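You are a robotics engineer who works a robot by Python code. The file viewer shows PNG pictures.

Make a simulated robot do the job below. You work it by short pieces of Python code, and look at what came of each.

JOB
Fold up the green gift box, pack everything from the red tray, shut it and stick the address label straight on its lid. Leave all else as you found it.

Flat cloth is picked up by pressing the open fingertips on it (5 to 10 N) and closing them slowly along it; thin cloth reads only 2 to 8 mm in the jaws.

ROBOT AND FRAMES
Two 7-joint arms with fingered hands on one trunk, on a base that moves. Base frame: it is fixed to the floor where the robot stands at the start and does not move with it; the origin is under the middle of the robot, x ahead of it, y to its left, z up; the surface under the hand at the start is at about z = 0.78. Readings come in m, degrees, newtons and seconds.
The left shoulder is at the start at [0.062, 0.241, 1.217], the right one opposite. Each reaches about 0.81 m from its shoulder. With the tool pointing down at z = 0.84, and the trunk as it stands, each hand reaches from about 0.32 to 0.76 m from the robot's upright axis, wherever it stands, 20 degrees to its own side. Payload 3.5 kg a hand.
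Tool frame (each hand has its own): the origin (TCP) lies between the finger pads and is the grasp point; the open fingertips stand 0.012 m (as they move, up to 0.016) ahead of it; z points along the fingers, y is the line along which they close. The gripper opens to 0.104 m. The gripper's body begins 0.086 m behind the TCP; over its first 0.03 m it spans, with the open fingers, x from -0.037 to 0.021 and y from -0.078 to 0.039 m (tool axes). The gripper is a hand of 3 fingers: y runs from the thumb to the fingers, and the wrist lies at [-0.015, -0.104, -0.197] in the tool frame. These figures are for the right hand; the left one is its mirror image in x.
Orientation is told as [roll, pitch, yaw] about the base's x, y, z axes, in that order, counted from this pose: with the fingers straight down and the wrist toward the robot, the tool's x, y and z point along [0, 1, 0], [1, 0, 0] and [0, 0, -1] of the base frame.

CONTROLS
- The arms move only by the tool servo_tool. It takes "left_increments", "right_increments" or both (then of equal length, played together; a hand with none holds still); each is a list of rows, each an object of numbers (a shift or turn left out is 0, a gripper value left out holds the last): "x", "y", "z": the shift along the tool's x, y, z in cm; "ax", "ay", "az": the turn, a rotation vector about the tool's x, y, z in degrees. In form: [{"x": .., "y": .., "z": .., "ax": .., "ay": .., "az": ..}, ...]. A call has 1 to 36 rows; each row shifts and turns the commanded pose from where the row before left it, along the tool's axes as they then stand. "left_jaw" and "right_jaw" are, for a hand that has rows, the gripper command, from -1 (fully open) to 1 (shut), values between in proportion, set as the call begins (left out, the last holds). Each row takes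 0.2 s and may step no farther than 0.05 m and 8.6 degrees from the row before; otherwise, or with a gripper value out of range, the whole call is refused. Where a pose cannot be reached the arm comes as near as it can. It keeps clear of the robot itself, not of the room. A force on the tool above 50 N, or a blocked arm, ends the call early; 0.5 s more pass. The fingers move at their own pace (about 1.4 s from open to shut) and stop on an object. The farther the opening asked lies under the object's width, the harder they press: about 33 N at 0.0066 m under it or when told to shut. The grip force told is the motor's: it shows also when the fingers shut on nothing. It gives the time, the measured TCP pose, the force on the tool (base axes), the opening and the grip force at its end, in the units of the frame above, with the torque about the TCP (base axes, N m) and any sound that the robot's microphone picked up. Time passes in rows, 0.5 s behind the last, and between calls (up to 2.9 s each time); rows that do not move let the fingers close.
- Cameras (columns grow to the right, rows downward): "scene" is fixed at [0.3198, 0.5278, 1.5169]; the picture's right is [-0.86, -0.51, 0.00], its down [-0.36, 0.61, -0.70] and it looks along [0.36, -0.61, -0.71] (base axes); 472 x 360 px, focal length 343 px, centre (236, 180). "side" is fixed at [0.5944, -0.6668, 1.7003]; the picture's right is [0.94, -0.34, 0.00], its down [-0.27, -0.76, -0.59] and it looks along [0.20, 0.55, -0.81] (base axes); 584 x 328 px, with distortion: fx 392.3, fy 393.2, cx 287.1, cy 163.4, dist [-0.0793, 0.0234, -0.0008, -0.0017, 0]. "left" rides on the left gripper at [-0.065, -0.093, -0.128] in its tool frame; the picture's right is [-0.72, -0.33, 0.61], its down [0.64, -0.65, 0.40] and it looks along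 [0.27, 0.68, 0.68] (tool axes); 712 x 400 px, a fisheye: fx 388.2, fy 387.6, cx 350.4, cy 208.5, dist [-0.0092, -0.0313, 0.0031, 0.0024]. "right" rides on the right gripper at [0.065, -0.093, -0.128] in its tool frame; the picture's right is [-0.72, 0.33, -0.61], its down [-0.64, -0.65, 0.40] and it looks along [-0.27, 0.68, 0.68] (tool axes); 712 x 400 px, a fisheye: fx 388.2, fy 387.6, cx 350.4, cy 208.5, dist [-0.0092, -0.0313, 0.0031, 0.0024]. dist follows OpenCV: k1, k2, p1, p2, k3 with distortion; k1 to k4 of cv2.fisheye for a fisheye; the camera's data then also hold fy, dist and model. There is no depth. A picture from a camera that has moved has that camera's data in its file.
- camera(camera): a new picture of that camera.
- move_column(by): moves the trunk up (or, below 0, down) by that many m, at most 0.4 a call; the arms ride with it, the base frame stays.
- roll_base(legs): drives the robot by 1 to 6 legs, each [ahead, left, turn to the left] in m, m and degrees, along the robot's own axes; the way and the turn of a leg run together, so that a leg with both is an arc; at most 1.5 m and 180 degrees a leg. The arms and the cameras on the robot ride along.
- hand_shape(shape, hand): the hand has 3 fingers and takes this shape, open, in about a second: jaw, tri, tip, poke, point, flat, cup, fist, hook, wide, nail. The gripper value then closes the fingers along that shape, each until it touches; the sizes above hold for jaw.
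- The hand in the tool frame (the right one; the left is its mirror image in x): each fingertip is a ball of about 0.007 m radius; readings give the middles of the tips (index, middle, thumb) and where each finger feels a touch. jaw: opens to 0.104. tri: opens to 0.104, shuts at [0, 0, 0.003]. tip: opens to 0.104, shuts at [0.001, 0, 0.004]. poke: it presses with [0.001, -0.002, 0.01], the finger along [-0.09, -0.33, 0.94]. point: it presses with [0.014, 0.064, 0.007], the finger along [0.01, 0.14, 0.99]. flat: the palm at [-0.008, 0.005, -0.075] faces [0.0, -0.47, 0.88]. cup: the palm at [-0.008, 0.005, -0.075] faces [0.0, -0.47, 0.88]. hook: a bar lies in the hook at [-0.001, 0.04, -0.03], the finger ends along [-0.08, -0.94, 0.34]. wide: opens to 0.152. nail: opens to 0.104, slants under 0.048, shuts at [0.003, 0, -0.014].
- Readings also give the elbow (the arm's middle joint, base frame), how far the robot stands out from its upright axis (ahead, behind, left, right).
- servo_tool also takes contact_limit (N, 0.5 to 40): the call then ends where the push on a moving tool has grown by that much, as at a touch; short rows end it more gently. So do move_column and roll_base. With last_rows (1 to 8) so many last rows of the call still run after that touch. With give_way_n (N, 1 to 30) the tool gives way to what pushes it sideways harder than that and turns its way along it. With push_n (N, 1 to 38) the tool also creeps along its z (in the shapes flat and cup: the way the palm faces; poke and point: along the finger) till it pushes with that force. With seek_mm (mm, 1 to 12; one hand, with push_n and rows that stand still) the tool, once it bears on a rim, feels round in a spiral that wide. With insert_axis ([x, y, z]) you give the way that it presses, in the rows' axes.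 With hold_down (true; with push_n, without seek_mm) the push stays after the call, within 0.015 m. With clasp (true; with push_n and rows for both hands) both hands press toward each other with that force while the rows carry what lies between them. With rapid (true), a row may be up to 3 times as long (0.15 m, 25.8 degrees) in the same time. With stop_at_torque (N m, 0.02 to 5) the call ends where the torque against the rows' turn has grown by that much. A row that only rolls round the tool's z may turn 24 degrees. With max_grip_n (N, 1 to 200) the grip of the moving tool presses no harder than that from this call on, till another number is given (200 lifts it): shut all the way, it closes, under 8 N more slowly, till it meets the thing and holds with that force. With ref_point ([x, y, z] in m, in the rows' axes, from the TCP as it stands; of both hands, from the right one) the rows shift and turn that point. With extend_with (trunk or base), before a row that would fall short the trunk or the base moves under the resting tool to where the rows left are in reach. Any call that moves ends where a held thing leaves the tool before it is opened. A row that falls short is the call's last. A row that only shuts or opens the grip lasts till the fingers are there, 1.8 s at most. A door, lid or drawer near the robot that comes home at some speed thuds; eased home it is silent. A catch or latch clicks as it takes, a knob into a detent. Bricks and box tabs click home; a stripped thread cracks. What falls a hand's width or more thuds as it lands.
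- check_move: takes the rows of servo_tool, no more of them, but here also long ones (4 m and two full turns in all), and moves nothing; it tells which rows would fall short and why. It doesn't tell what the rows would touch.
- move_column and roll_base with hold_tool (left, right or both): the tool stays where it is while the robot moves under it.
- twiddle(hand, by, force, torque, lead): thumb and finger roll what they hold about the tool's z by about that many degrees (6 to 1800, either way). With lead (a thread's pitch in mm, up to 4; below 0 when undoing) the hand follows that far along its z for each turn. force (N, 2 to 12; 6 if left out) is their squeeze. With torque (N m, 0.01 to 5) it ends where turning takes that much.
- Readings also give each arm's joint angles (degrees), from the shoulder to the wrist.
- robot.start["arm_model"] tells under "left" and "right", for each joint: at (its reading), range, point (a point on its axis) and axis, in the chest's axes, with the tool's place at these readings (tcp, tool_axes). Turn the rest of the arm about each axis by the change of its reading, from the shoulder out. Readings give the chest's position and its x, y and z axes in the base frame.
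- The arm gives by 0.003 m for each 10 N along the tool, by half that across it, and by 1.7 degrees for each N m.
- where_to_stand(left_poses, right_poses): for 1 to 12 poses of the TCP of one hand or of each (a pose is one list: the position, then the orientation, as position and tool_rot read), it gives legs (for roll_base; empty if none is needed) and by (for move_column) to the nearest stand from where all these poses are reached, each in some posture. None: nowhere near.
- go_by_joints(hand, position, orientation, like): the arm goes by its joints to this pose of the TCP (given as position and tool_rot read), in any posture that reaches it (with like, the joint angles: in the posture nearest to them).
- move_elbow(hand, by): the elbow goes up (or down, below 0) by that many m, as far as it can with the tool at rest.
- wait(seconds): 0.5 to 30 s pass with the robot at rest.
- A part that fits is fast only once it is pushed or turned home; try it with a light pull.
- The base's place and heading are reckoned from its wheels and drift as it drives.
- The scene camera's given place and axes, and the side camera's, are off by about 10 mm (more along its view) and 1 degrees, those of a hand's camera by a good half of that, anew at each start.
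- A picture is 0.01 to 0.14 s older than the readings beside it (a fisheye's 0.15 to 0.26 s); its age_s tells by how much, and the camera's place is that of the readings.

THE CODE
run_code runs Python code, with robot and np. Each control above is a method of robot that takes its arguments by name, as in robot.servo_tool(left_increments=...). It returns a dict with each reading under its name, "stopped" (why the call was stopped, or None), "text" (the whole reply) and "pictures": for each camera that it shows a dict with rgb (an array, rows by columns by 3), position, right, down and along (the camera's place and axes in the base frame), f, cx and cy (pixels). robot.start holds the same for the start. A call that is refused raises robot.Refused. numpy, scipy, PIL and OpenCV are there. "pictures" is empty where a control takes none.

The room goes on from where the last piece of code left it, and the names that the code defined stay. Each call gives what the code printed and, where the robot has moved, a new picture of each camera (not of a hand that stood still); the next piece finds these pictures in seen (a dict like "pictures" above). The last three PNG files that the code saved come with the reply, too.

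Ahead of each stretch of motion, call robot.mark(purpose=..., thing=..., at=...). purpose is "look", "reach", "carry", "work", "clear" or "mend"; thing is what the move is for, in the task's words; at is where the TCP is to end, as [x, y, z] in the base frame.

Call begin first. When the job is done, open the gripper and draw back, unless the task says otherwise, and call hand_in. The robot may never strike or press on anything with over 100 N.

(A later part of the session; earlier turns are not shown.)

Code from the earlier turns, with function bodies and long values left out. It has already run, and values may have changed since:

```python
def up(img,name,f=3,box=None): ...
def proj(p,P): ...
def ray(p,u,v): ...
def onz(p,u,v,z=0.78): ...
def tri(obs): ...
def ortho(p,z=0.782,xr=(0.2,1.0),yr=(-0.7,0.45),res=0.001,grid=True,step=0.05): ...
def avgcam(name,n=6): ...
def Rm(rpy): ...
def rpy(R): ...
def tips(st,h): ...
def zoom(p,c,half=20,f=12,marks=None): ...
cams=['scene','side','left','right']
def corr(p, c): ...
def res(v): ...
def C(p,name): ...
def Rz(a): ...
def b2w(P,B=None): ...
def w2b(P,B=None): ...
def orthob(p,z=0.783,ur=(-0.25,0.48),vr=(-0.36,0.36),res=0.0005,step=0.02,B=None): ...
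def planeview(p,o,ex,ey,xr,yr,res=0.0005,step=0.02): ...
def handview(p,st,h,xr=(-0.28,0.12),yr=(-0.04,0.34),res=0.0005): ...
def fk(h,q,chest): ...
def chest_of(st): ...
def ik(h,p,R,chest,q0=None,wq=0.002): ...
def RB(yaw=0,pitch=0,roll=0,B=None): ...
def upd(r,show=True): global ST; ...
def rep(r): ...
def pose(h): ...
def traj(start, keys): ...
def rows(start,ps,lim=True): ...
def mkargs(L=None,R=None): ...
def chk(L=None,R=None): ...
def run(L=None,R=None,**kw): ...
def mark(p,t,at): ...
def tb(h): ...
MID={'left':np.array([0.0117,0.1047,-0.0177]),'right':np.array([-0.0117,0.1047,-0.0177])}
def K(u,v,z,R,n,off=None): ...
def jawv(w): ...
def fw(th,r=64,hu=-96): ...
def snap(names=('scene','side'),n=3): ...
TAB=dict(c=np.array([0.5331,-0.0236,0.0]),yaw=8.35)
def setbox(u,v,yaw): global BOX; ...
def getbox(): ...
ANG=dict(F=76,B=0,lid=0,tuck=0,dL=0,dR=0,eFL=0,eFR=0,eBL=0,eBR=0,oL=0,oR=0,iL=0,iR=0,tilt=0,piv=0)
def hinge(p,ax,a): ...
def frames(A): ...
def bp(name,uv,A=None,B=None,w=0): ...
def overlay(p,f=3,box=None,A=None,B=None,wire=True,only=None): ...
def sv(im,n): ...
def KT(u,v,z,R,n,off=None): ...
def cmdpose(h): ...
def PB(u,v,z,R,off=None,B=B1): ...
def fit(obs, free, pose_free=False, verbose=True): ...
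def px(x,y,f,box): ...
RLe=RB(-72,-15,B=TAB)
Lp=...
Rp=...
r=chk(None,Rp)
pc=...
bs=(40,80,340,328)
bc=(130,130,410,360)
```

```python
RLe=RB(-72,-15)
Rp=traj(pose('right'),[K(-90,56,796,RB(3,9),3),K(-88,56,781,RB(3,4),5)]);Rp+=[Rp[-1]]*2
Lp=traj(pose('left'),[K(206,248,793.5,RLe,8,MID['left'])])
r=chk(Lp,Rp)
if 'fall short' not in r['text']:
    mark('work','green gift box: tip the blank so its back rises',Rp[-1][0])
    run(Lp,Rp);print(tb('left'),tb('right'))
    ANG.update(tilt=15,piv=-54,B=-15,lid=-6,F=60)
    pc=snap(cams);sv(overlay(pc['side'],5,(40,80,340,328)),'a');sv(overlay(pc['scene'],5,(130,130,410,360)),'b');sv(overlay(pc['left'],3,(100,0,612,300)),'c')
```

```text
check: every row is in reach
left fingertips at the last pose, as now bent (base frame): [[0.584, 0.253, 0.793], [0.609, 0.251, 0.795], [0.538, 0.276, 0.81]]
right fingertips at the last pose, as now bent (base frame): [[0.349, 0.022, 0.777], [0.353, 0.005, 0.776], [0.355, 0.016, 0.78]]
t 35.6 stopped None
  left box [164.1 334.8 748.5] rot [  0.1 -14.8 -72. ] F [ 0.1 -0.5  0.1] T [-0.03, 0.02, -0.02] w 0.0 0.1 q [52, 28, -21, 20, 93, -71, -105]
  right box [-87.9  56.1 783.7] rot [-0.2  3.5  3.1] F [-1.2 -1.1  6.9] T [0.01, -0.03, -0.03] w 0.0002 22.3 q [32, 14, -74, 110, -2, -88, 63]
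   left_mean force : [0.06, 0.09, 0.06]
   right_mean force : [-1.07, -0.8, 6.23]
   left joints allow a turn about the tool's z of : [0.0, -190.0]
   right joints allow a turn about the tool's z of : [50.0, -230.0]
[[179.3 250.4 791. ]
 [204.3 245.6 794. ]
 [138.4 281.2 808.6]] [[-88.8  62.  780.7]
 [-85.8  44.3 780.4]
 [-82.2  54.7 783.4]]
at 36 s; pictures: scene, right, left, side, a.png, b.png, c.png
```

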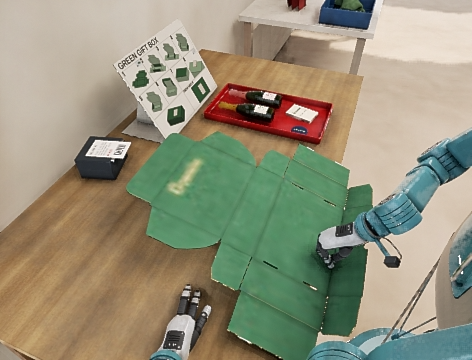

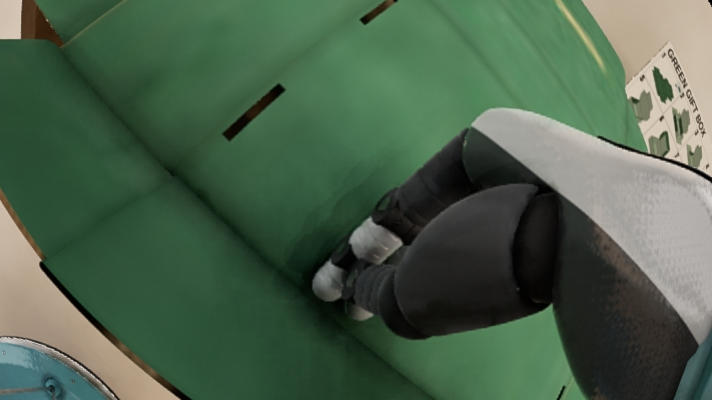

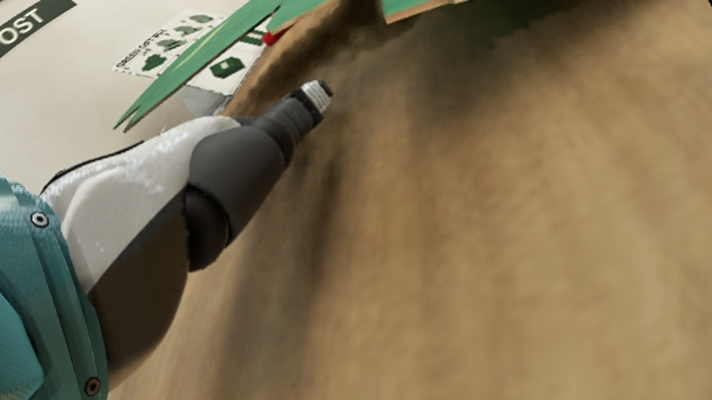

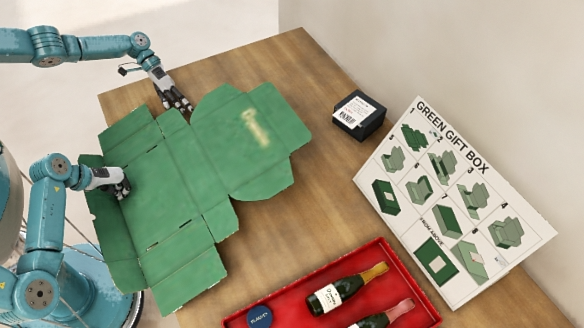

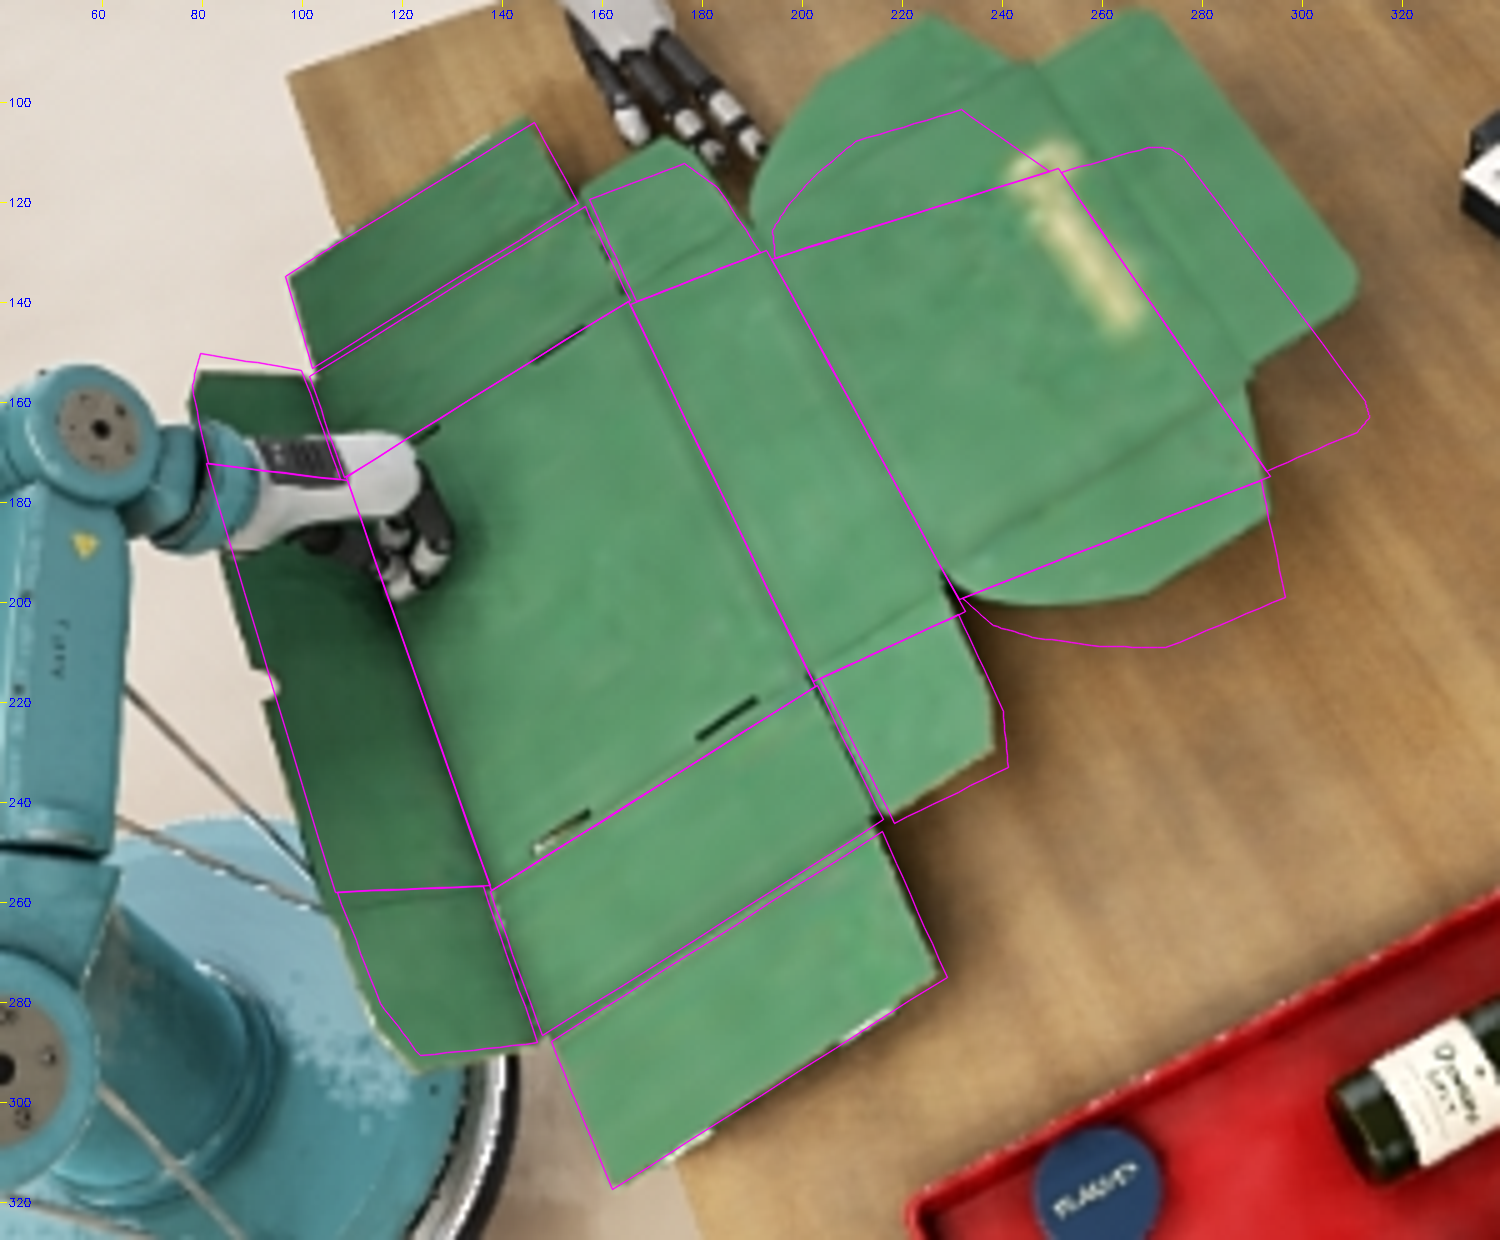

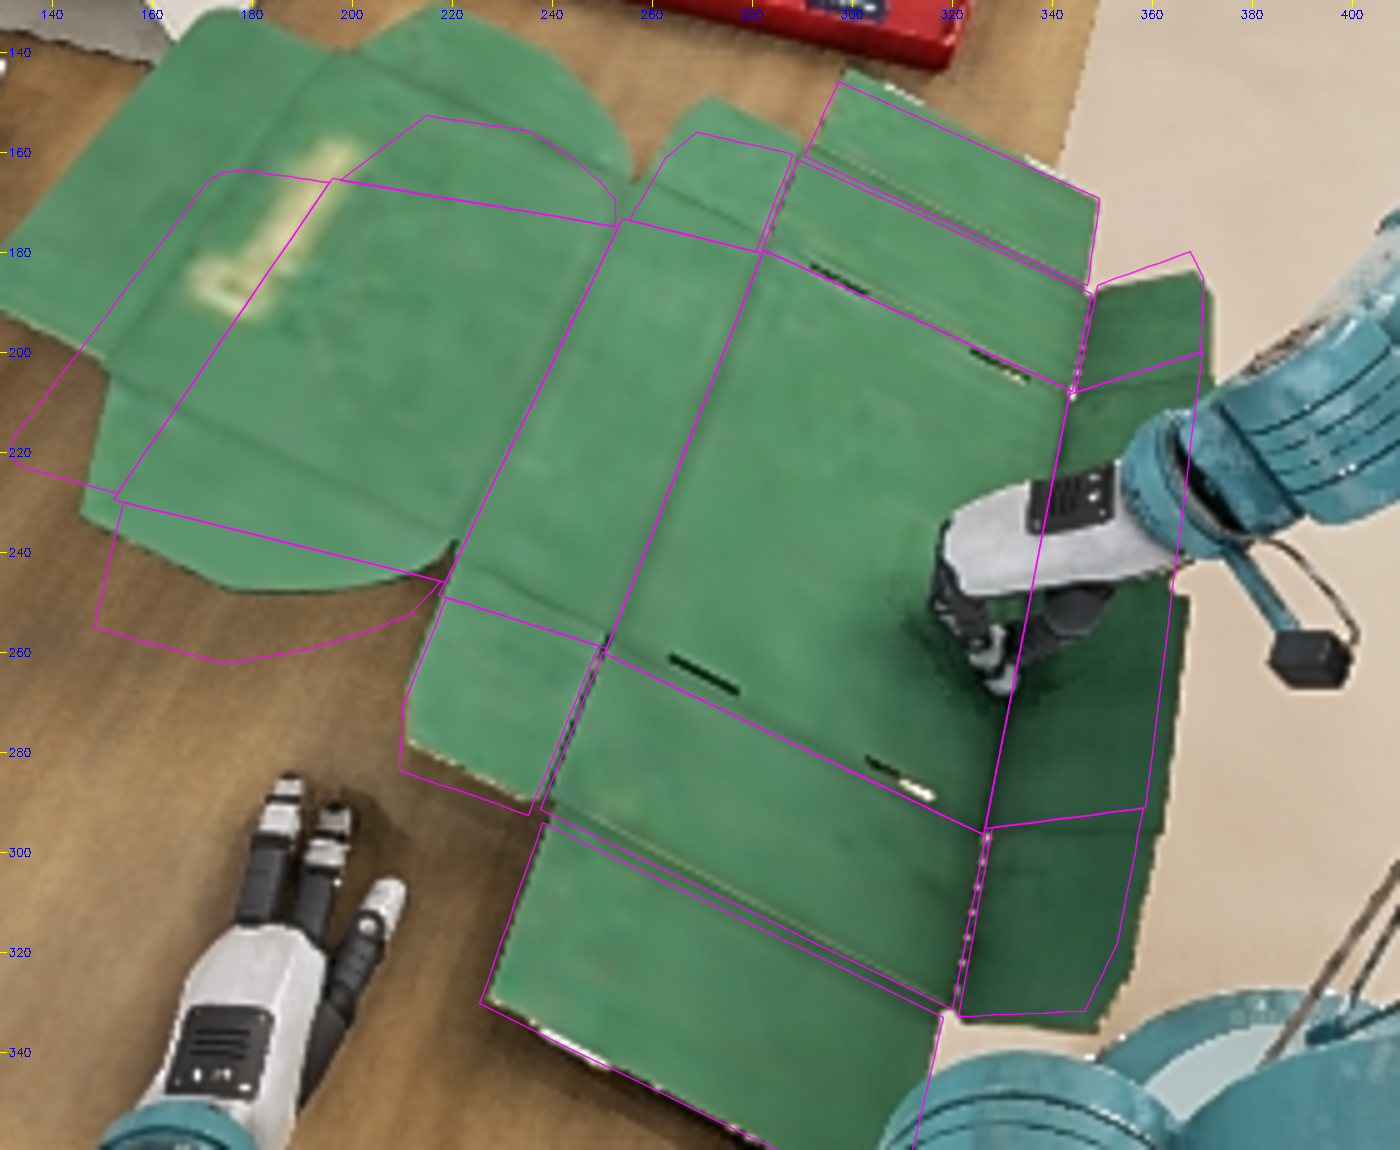

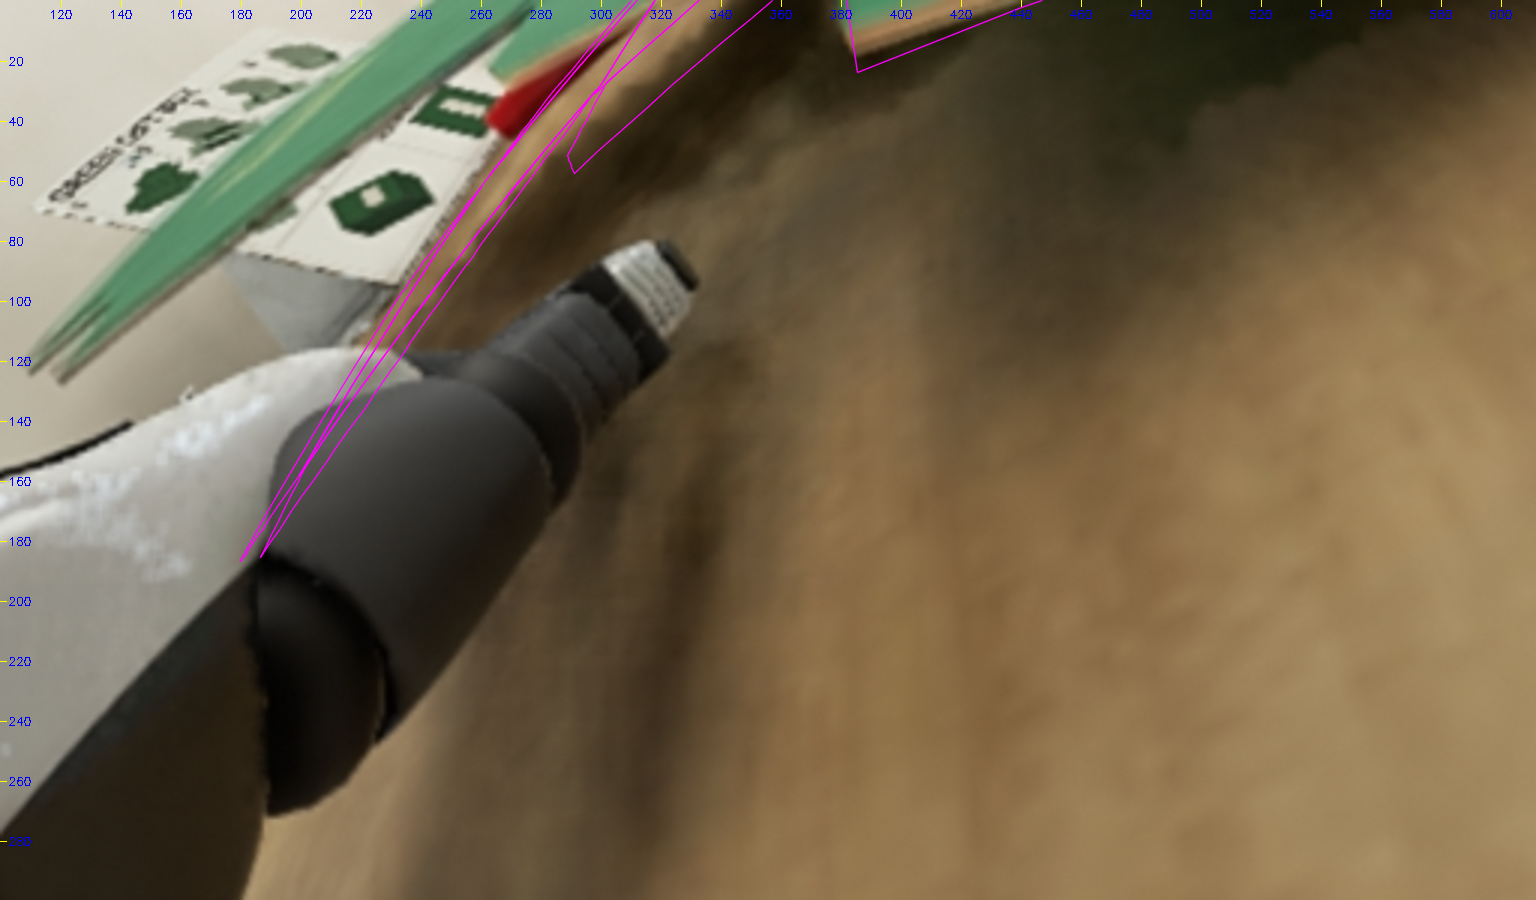

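```python
ANG.update(B=0,lid=0,F=54)
fit([(pc['side'],'iR',(91,-314),px(944,973,5,bs)),(pc['side'],'iR',(-91,-314),px(611,1187,5,bs)),(pc['side'],'iL',(91,314),px(531,117,5,bs)),(pc['side'],'dR',(336,-206),px(1270,517,5,bs)),(pc['side'],'eBL',(162,232),px(664,138,5,bs)),(pc['side'],'eBR',(162,-232),px(995,748,5,bs)),
(pc['scene'],'iL',(91,314),px(486,994,5,bc)),(pc['scene'],'dL',(336,206),px(80,514,5,bc)),(pc['scene'],'eBL',(162,232),px(405,737,5,bc)),(pc['scene'],'iR',(91,-314),px(847,69,5,bc)),
(pc['side'],'eFL',(-162,232),px(198,371,5,bs)),(pc['side'],'eFR',(-162,-232),px(414,1072,5,bs)),(pc['scene'],'eFL',(-162,232),px(1098,1032,5,bc))],['F','tilt','B','lid'],True)
print((w2b(bp('eBL',[(101,232),(162,232),(138,200)]))*1000).round(1),(w2b(bp('iL',[(94,233)]))*1000).round(1))
RLf=RB(-80,-45)
Lp=traj(pose('left'),[K(155,325,800,RB(-75,-24),3),K(140,300,848,RLf,5)])
r=chk(Lp)
if 'fall short' not in r['text']:
    mark('reach','green gift box: left back ear',Lp[-1][0])
    run(Lp);upd(robot.hand_shape(shape='jaw',hand='left'));print(tb('left'))
```

```text
{'F': 50.9, 'tilt': 18.1, 'B': -0.5, 'lid': -2.1} [-84.7  10.    0.9] res [-0.8, 0.5, 0.5, 0.9, -0.4, -0.4, 0.3, -0.7, 0.6, -0.5, -0.4, 0.2, -0.6, 0.1, -0.2, 0.4, 0.3, 0.3, -0.5, 0.5, -0.2, 0.3, -0.4, 0.4, -0.4, -0.6]
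[[ 93.3 232.  831.1]
 [151.5 232.  849.6]
 [128.6 200.  842.3]] [[ 86.7 233.  829. ]]
check: every row is in reach
left fingertips at the last pose, as now bent (base frame): [[0.544, 0.242, 0.929], [0.568, 0.24, 0.938], [0.501, 0.274, 0.923]]
t 38.9 stopped None
  left box [140.8 302.3 850.5] rot [ -0.3 -45.5 -80. ] F [-0.2 -0.4 -0.2] T [0.0, -0.03, 0.04] w 0.0 0.2 q [49, 29, -8, 22, 109, -93, -112]
  right box [-88.6  56.9 783.7] rot [-0.1  3.5  3.3] F [-0.8 -0.2  6.9] T [-0.03, -0.04, -0.01] w 0.0002 33.0 q [32, 14, -74, 110, -2, -88, 63]
   left joints allow a turn about the tool's z of : [0.0, -70.0]
t 39.8 stopped None
  left box [140.7 302.7 850.4] rot [ -0.3 -45.4 -79.9] F [ 0.9  0.7 -0.9] T [0.0, -0.01, 0.01] w 0.0975 0.0 q [49, 29, -8, 22, 109, -93, -112]
  right box [-88.6  56.9 783.7] rot [-0.1  3.5  3.2] F [-2.5 -0.6  5.8] T [-0.01, 0.02, 0.0] w 0.0002 33.4 q [32, 14, -74, 110, -2, -88, 63]
[[142.5 259.5 891.2]
 [160.1 259.5 891. ]
 [126.9 334.1 811.6]]
at 40 s; pictures: scene, left, side
```

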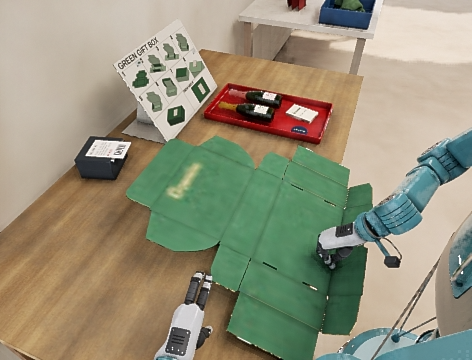

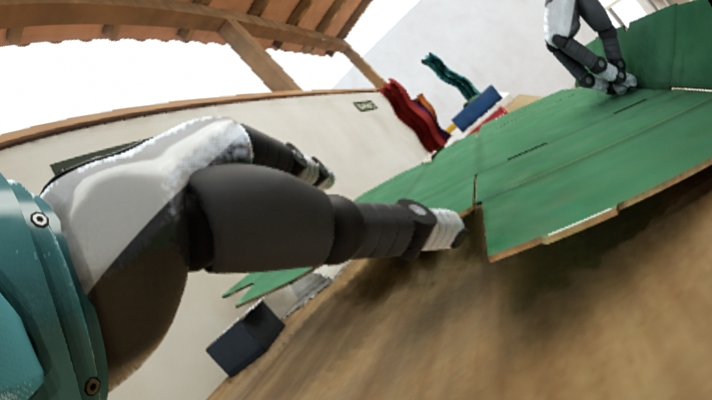

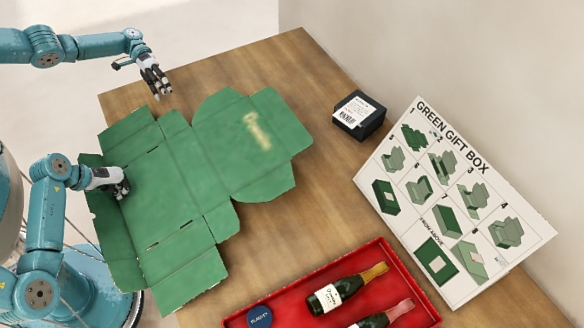

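```python
def TH(gap): return np.array([0,-(gap/2+7)/1000,0.003])
RLf=RB(-80,-50)
Lp=traj(pose('left'),[K(130,262,804,RLf,4,TH(75)),K(133,213,803,RLf,4,TH(75))])
r=chk(Lp)
if 'fall short' not in r['text']:
    mark('reach','green gift box: left back ear',Lp[-1][0])
    run(Lp,left_jaw=jawv(75));print(tb('left'))
    pc=snap(['scene','side','left']);sv(overlay(pc['scene'],6,(150,200,330,360)),'b');sv(overlay(pc['left'],2.5),'c')
```

```text
check: every row is in reach
left fingertips at the last pose, as now bent (base frame): [[0.561, 0.14, 0.881], [0.577, 0.145, 0.88], [0.539, 0.214, 0.791]]
t 42.2 stopped None
  left box [137.4 186.2 837.5] rot [  0.1 -49.6 -80.2] F [-0.1 -0.9  0. ] T [0.0, 0.02, -0.02] w 0.0744 0.1 q [40, 19, -8, 38, 111, -80, -107]
  right box [-88.6  56.9 784. ] rot [-0.1  3.5  3.3] F [-1.5 -0.8  6.5] T [-0.03, -0.04, -0.01] w 0.0002 33.0 q [32, 14, -74, 110, -2, -88, 63]
   left joints allow a turn about the tool's z of : [10.0, -60.0]
[[137.2 153.9 868. ]
 [153.8 156.5 868. ]
 [132.7 212.5 801.6]]
at 42 s; pictures: scene, left, side, b.png, c.png
```

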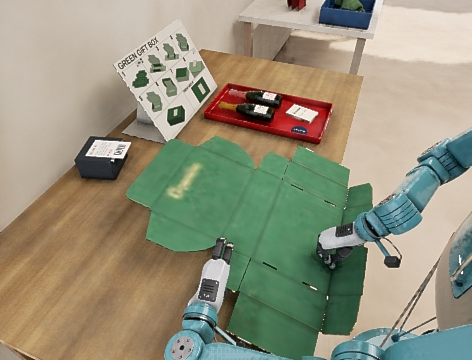

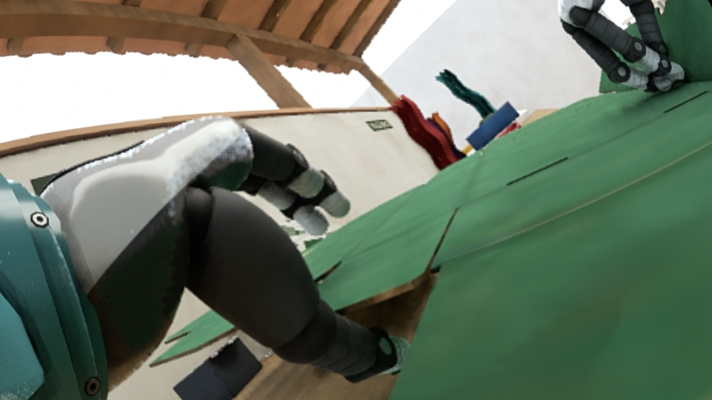

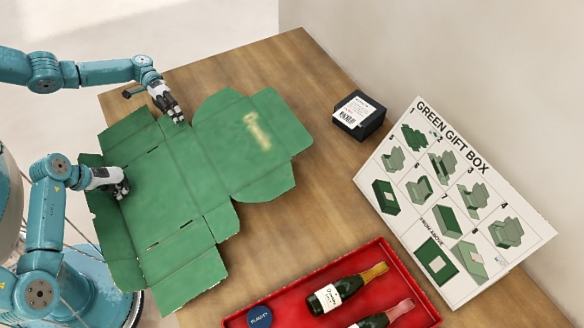

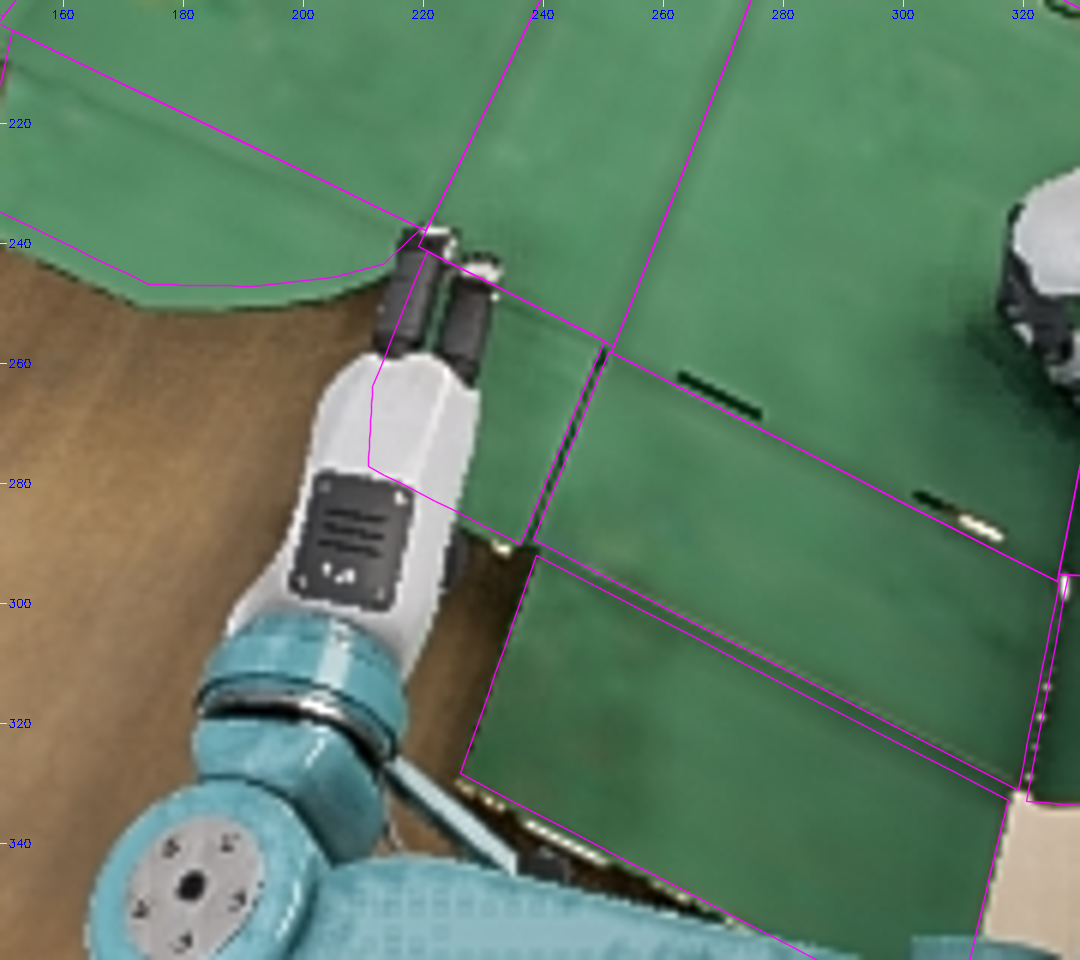

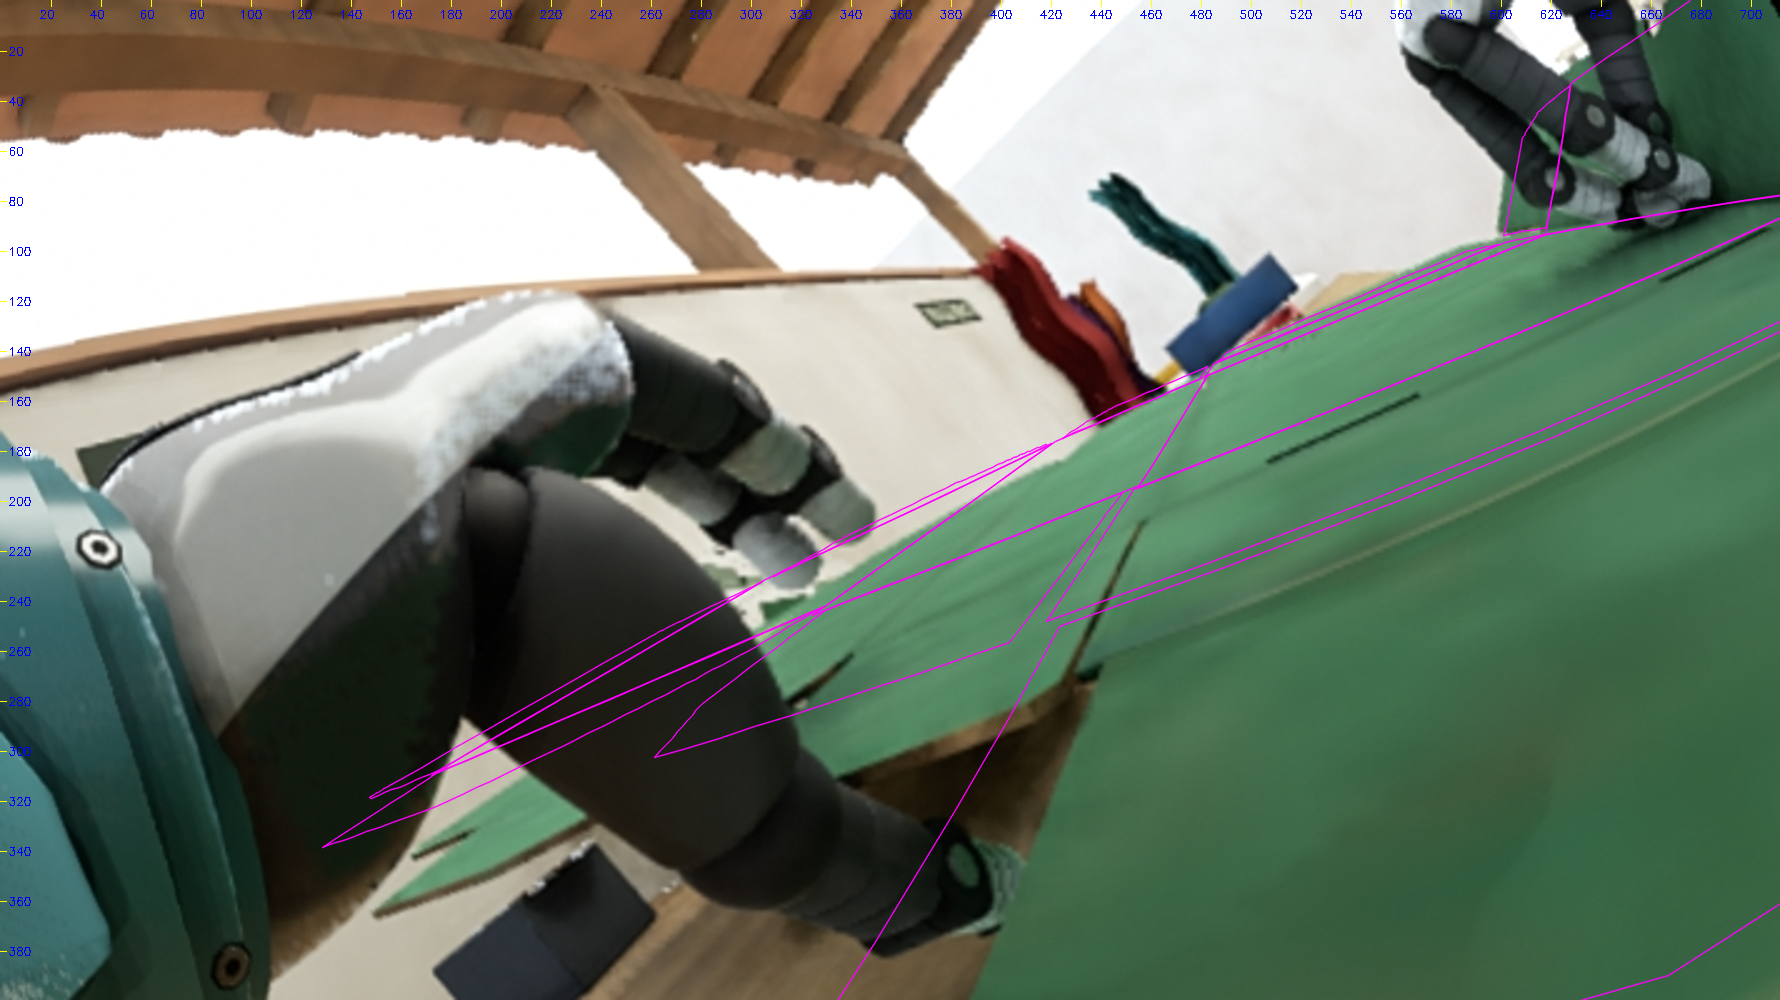

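```python
Rp=traj(pose('right'),[K(-87,56,803,RB(3,5),4),K(-60,35,828,RB(8,3),3),K(-8,-8,822,RB(15,0),4)])
Lp=traj(pose('left'),[K(137,208,803,RB(-81,-48),4,TH(75)),K(140,202,808,RB(-83,-42),7,TH(75))])
r=chk(Lp,Rp)
if 'fall short' not in r['text']:
    mark('reach','green gift box: middle of the base',Rp[-1][0])
    run(Lp,Rp);print(tb('left'),tb('right'))
    ANG.update(tilt=0,B=0,lid=0,eBL=35)
    pc=snap();sv(overlay(pc['side'],5,(40,80,340,328)),'a');sv(overlay(pc['scene'],5,(130,130,410,360)),'b')
```

```text
check: every row is in reach
left fingertips at the last pose, as now bent (base frame): [[0.566, 0.131, 0.867], [0.583, 0.135, 0.868], [0.553, 0.196, 0.808]]
right fingertips at the last pose, as now bent (base frame): [[0.434, -0.031, 0.816], [0.445, -0.045, 0.815], [0.448, -0.033, 0.819]]
t 44.8 stopped None
  left box [144.8 171.4 841.4] rot [  0.3 -42.4 -83.2] F [ 0.1 -0.5 -1.2] T [-0.04, -0.04, -0.01] w 0.0734 0.1 q [43, 19, -13, 42, 106, -78, -101]
  right box [ -8.2  -8.1 819.3] rot [ 0.1  0.6 14.9] F [-0.4  0.1 -0.7] T [0.02, 0.0, 0.0] w 0.0002 33.1 q [42, 25, -66, 109, 17, -74, 46]
   left_touch : [None, None, [-0.0012, -0.0402, -0.0127]]
   left joints allow a turn about the tool's z of : [10.0, -50.0]
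   right joints allow a turn about the tool's z of : [70.0, -200.0]
[[143.4 135.6 867.7]
 [160.1 137.4 867.7]
 [141.  202.2 809.1]] [[-1.430e+01 -3.000e+00  8.188e+02]
 [-9.000e+00 -1.880e+01  8.196e+02]
 [ 5.000e-01 -6.700e+00  8.218e+02]]
at 45 s; pictures: scene, right, left, side, a.png, b.png
```

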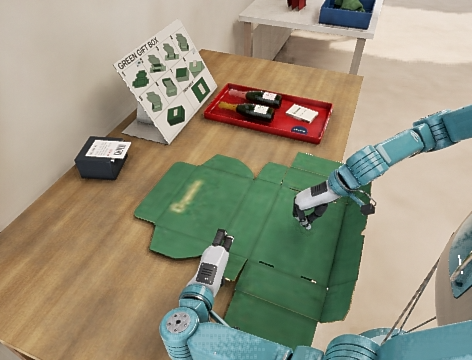

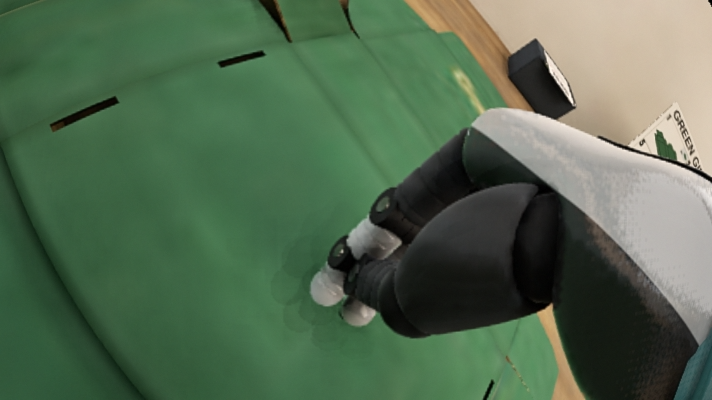

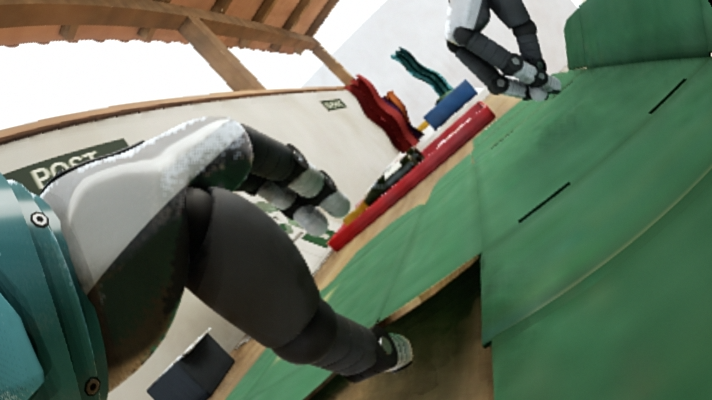

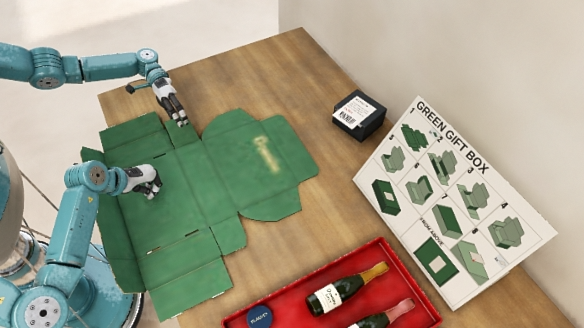

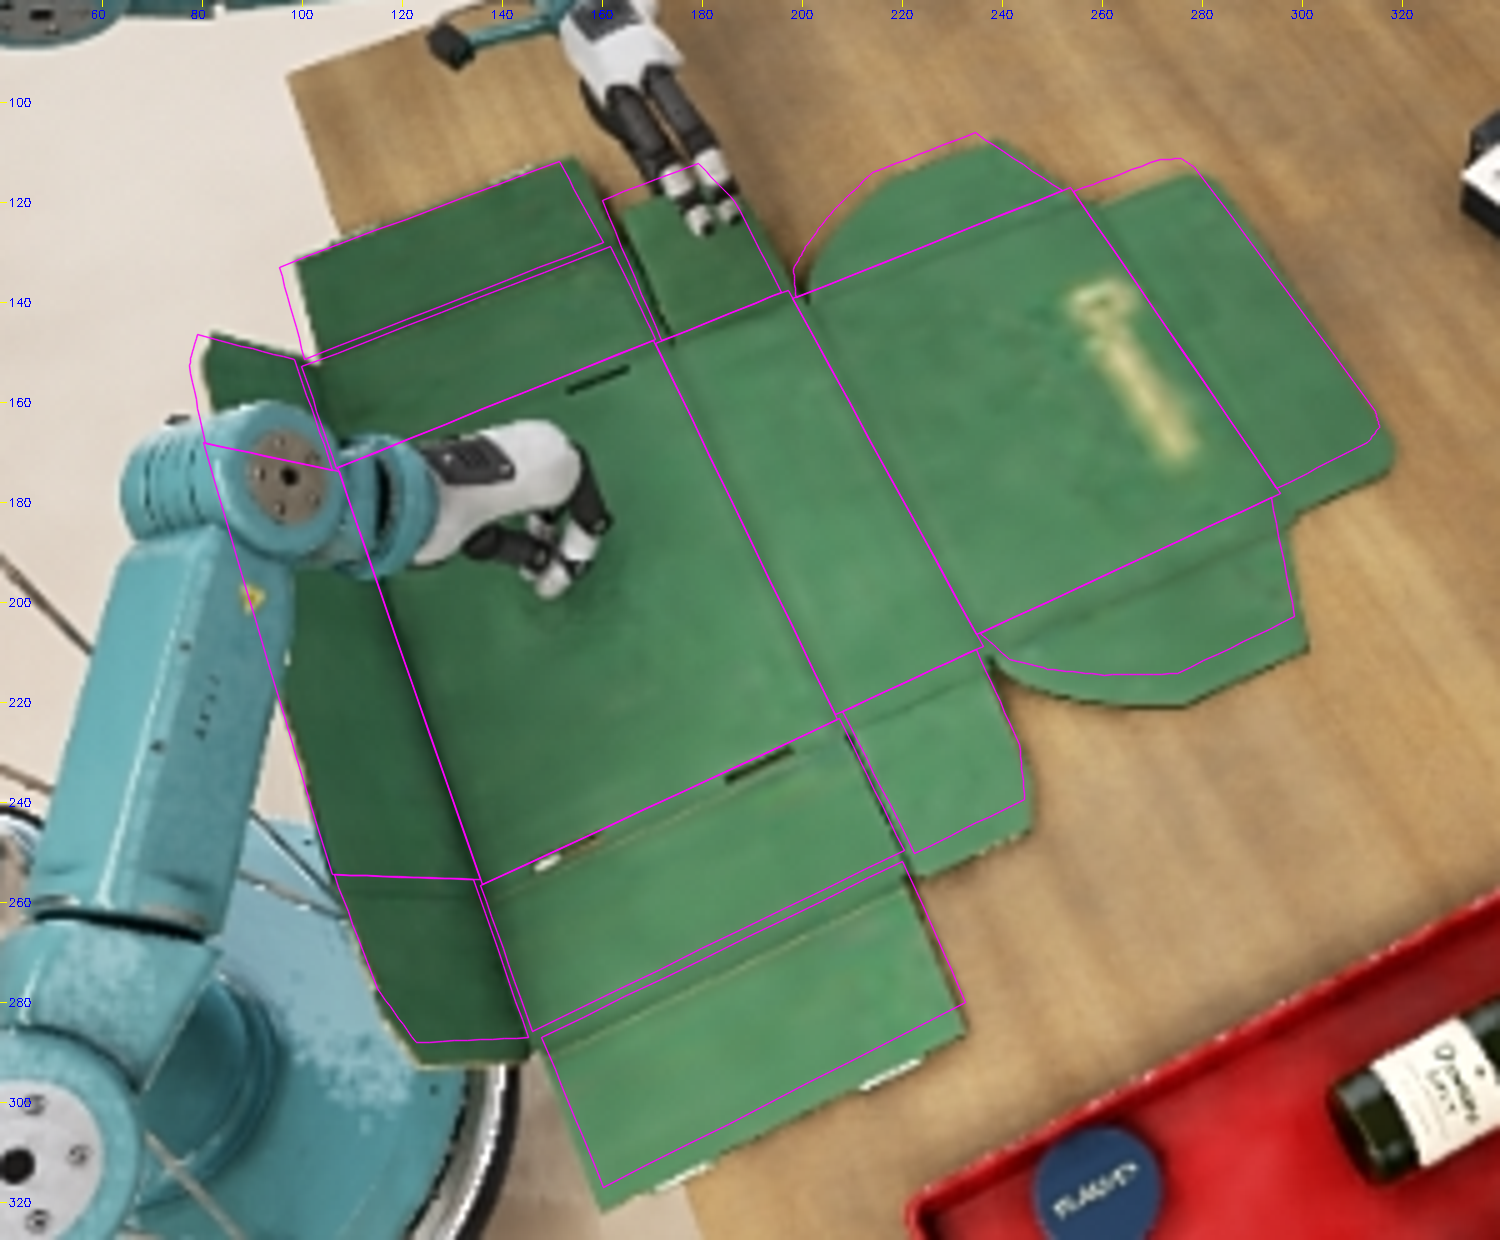

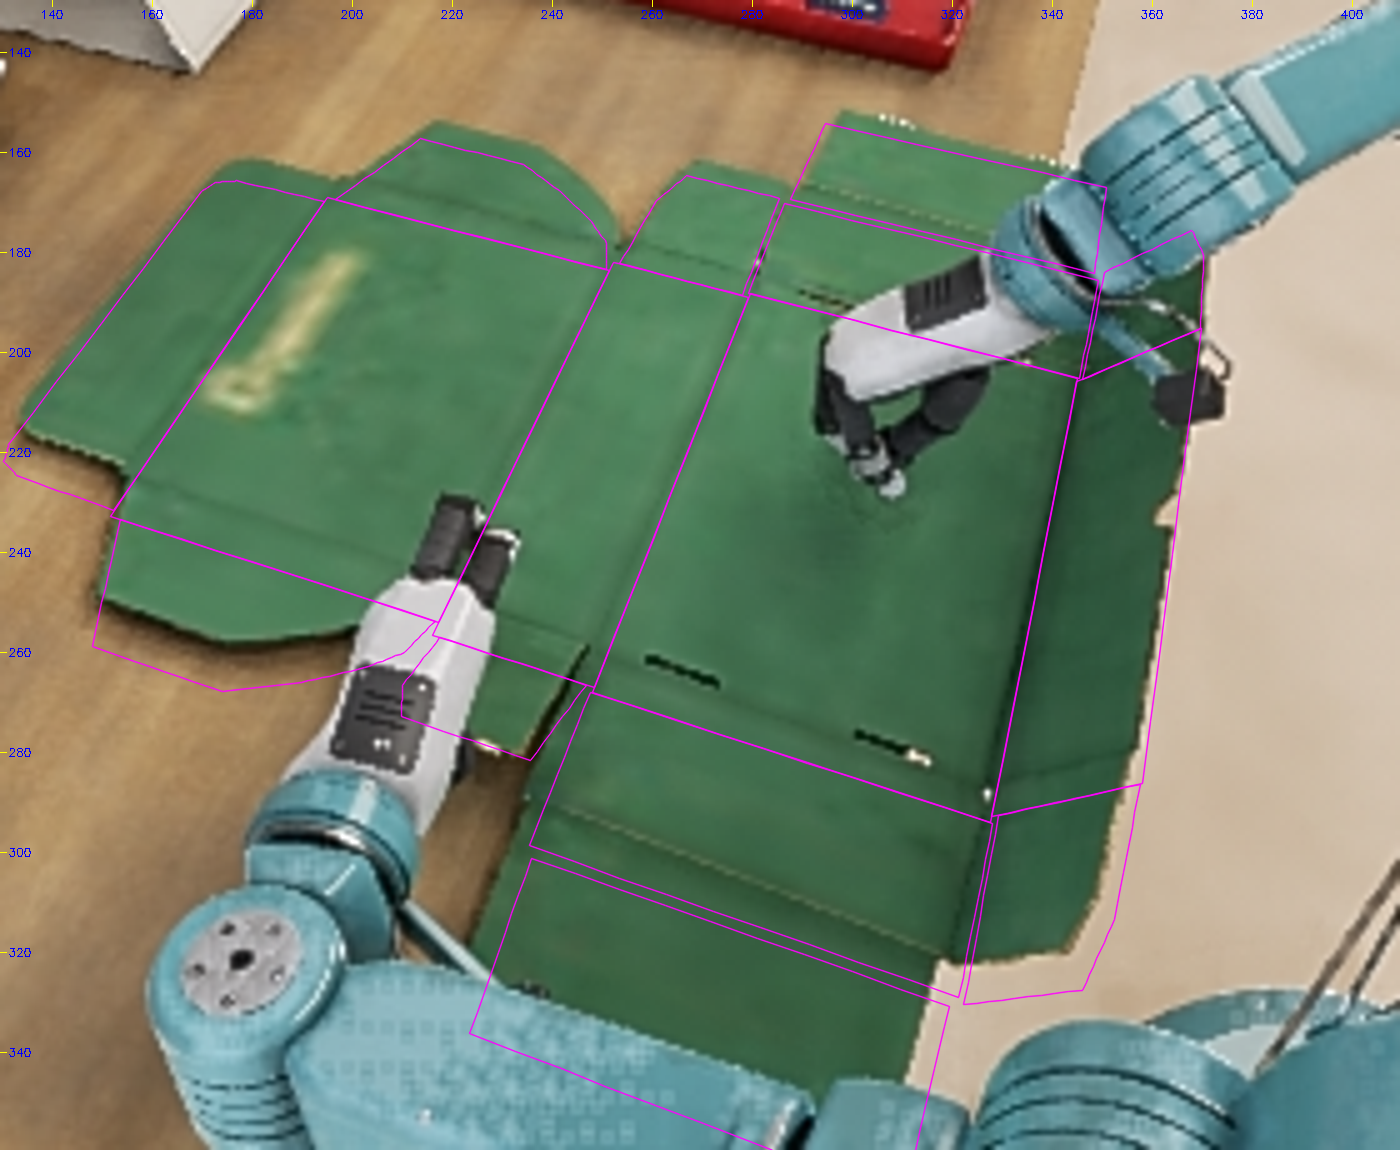

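```python
Rp=traj(pose('right'),[K(-6,-14,797,RB(15,0),4)]);Rp+=[Rp[-1]]*4
mark('work','green gift box: hold the base down',Rp[-1][0])
run(None,Rp,push_n=18,hold_down=True);print(tb('left'),tb('right'))
setbox(-84,-4,0.3)
pc=snap(cams);sv(overlay(pc['side'],5,(40,80,340,328)),'a');sv(overlay(pc['scene'],5,(130,130,410,360)),'b');sv(overlay(pc['left'],2.5),'c')
```

```text
t 46.5 stopped None
  left box [143.7 172.2 840.1] rot [  0.4 -42.5 -83.1] F [ 1.1 -0.1 -0.9] T [-0.01, -0.05, -0.02] w 0.0766 0.1 q [43, 19, -13, 42, 106, -78, -101]
  right box [ -4.7  -9.5 790. ] rot [ 0.3 -1.  15. ] F [ 0.2  3.2 17.4] T [0.04, 0.13, -0.03] w 0.0002 32.9 q [39, 25, -66, 105, 13, -67, 46]
   left_mean force : [0.38, 0.48, -0.36]
   left_touch : [None, None, [-0.0007, -0.0396, -0.0079]]
   right_mean force : [0.67, 2.06, 20.88]
   right_still pressing with : 18
   right_touch : [[0.0031, -0.0025, 0.0001], None, None]
   right joints allow a turn about the tool's z of : [90.0, -160.0]
[[142.3 136.4 866.4]
 [159.  138.3 866.5]
 [141.1 204.  807. ]] [[-11.9  -5.9 790. ]
 [ -5.5 -20.2 790.2]
 [  4.   -8.1 792.7]]
at 47 s; pictures: scene, right, left, side, a.png, b.png, c.png
```

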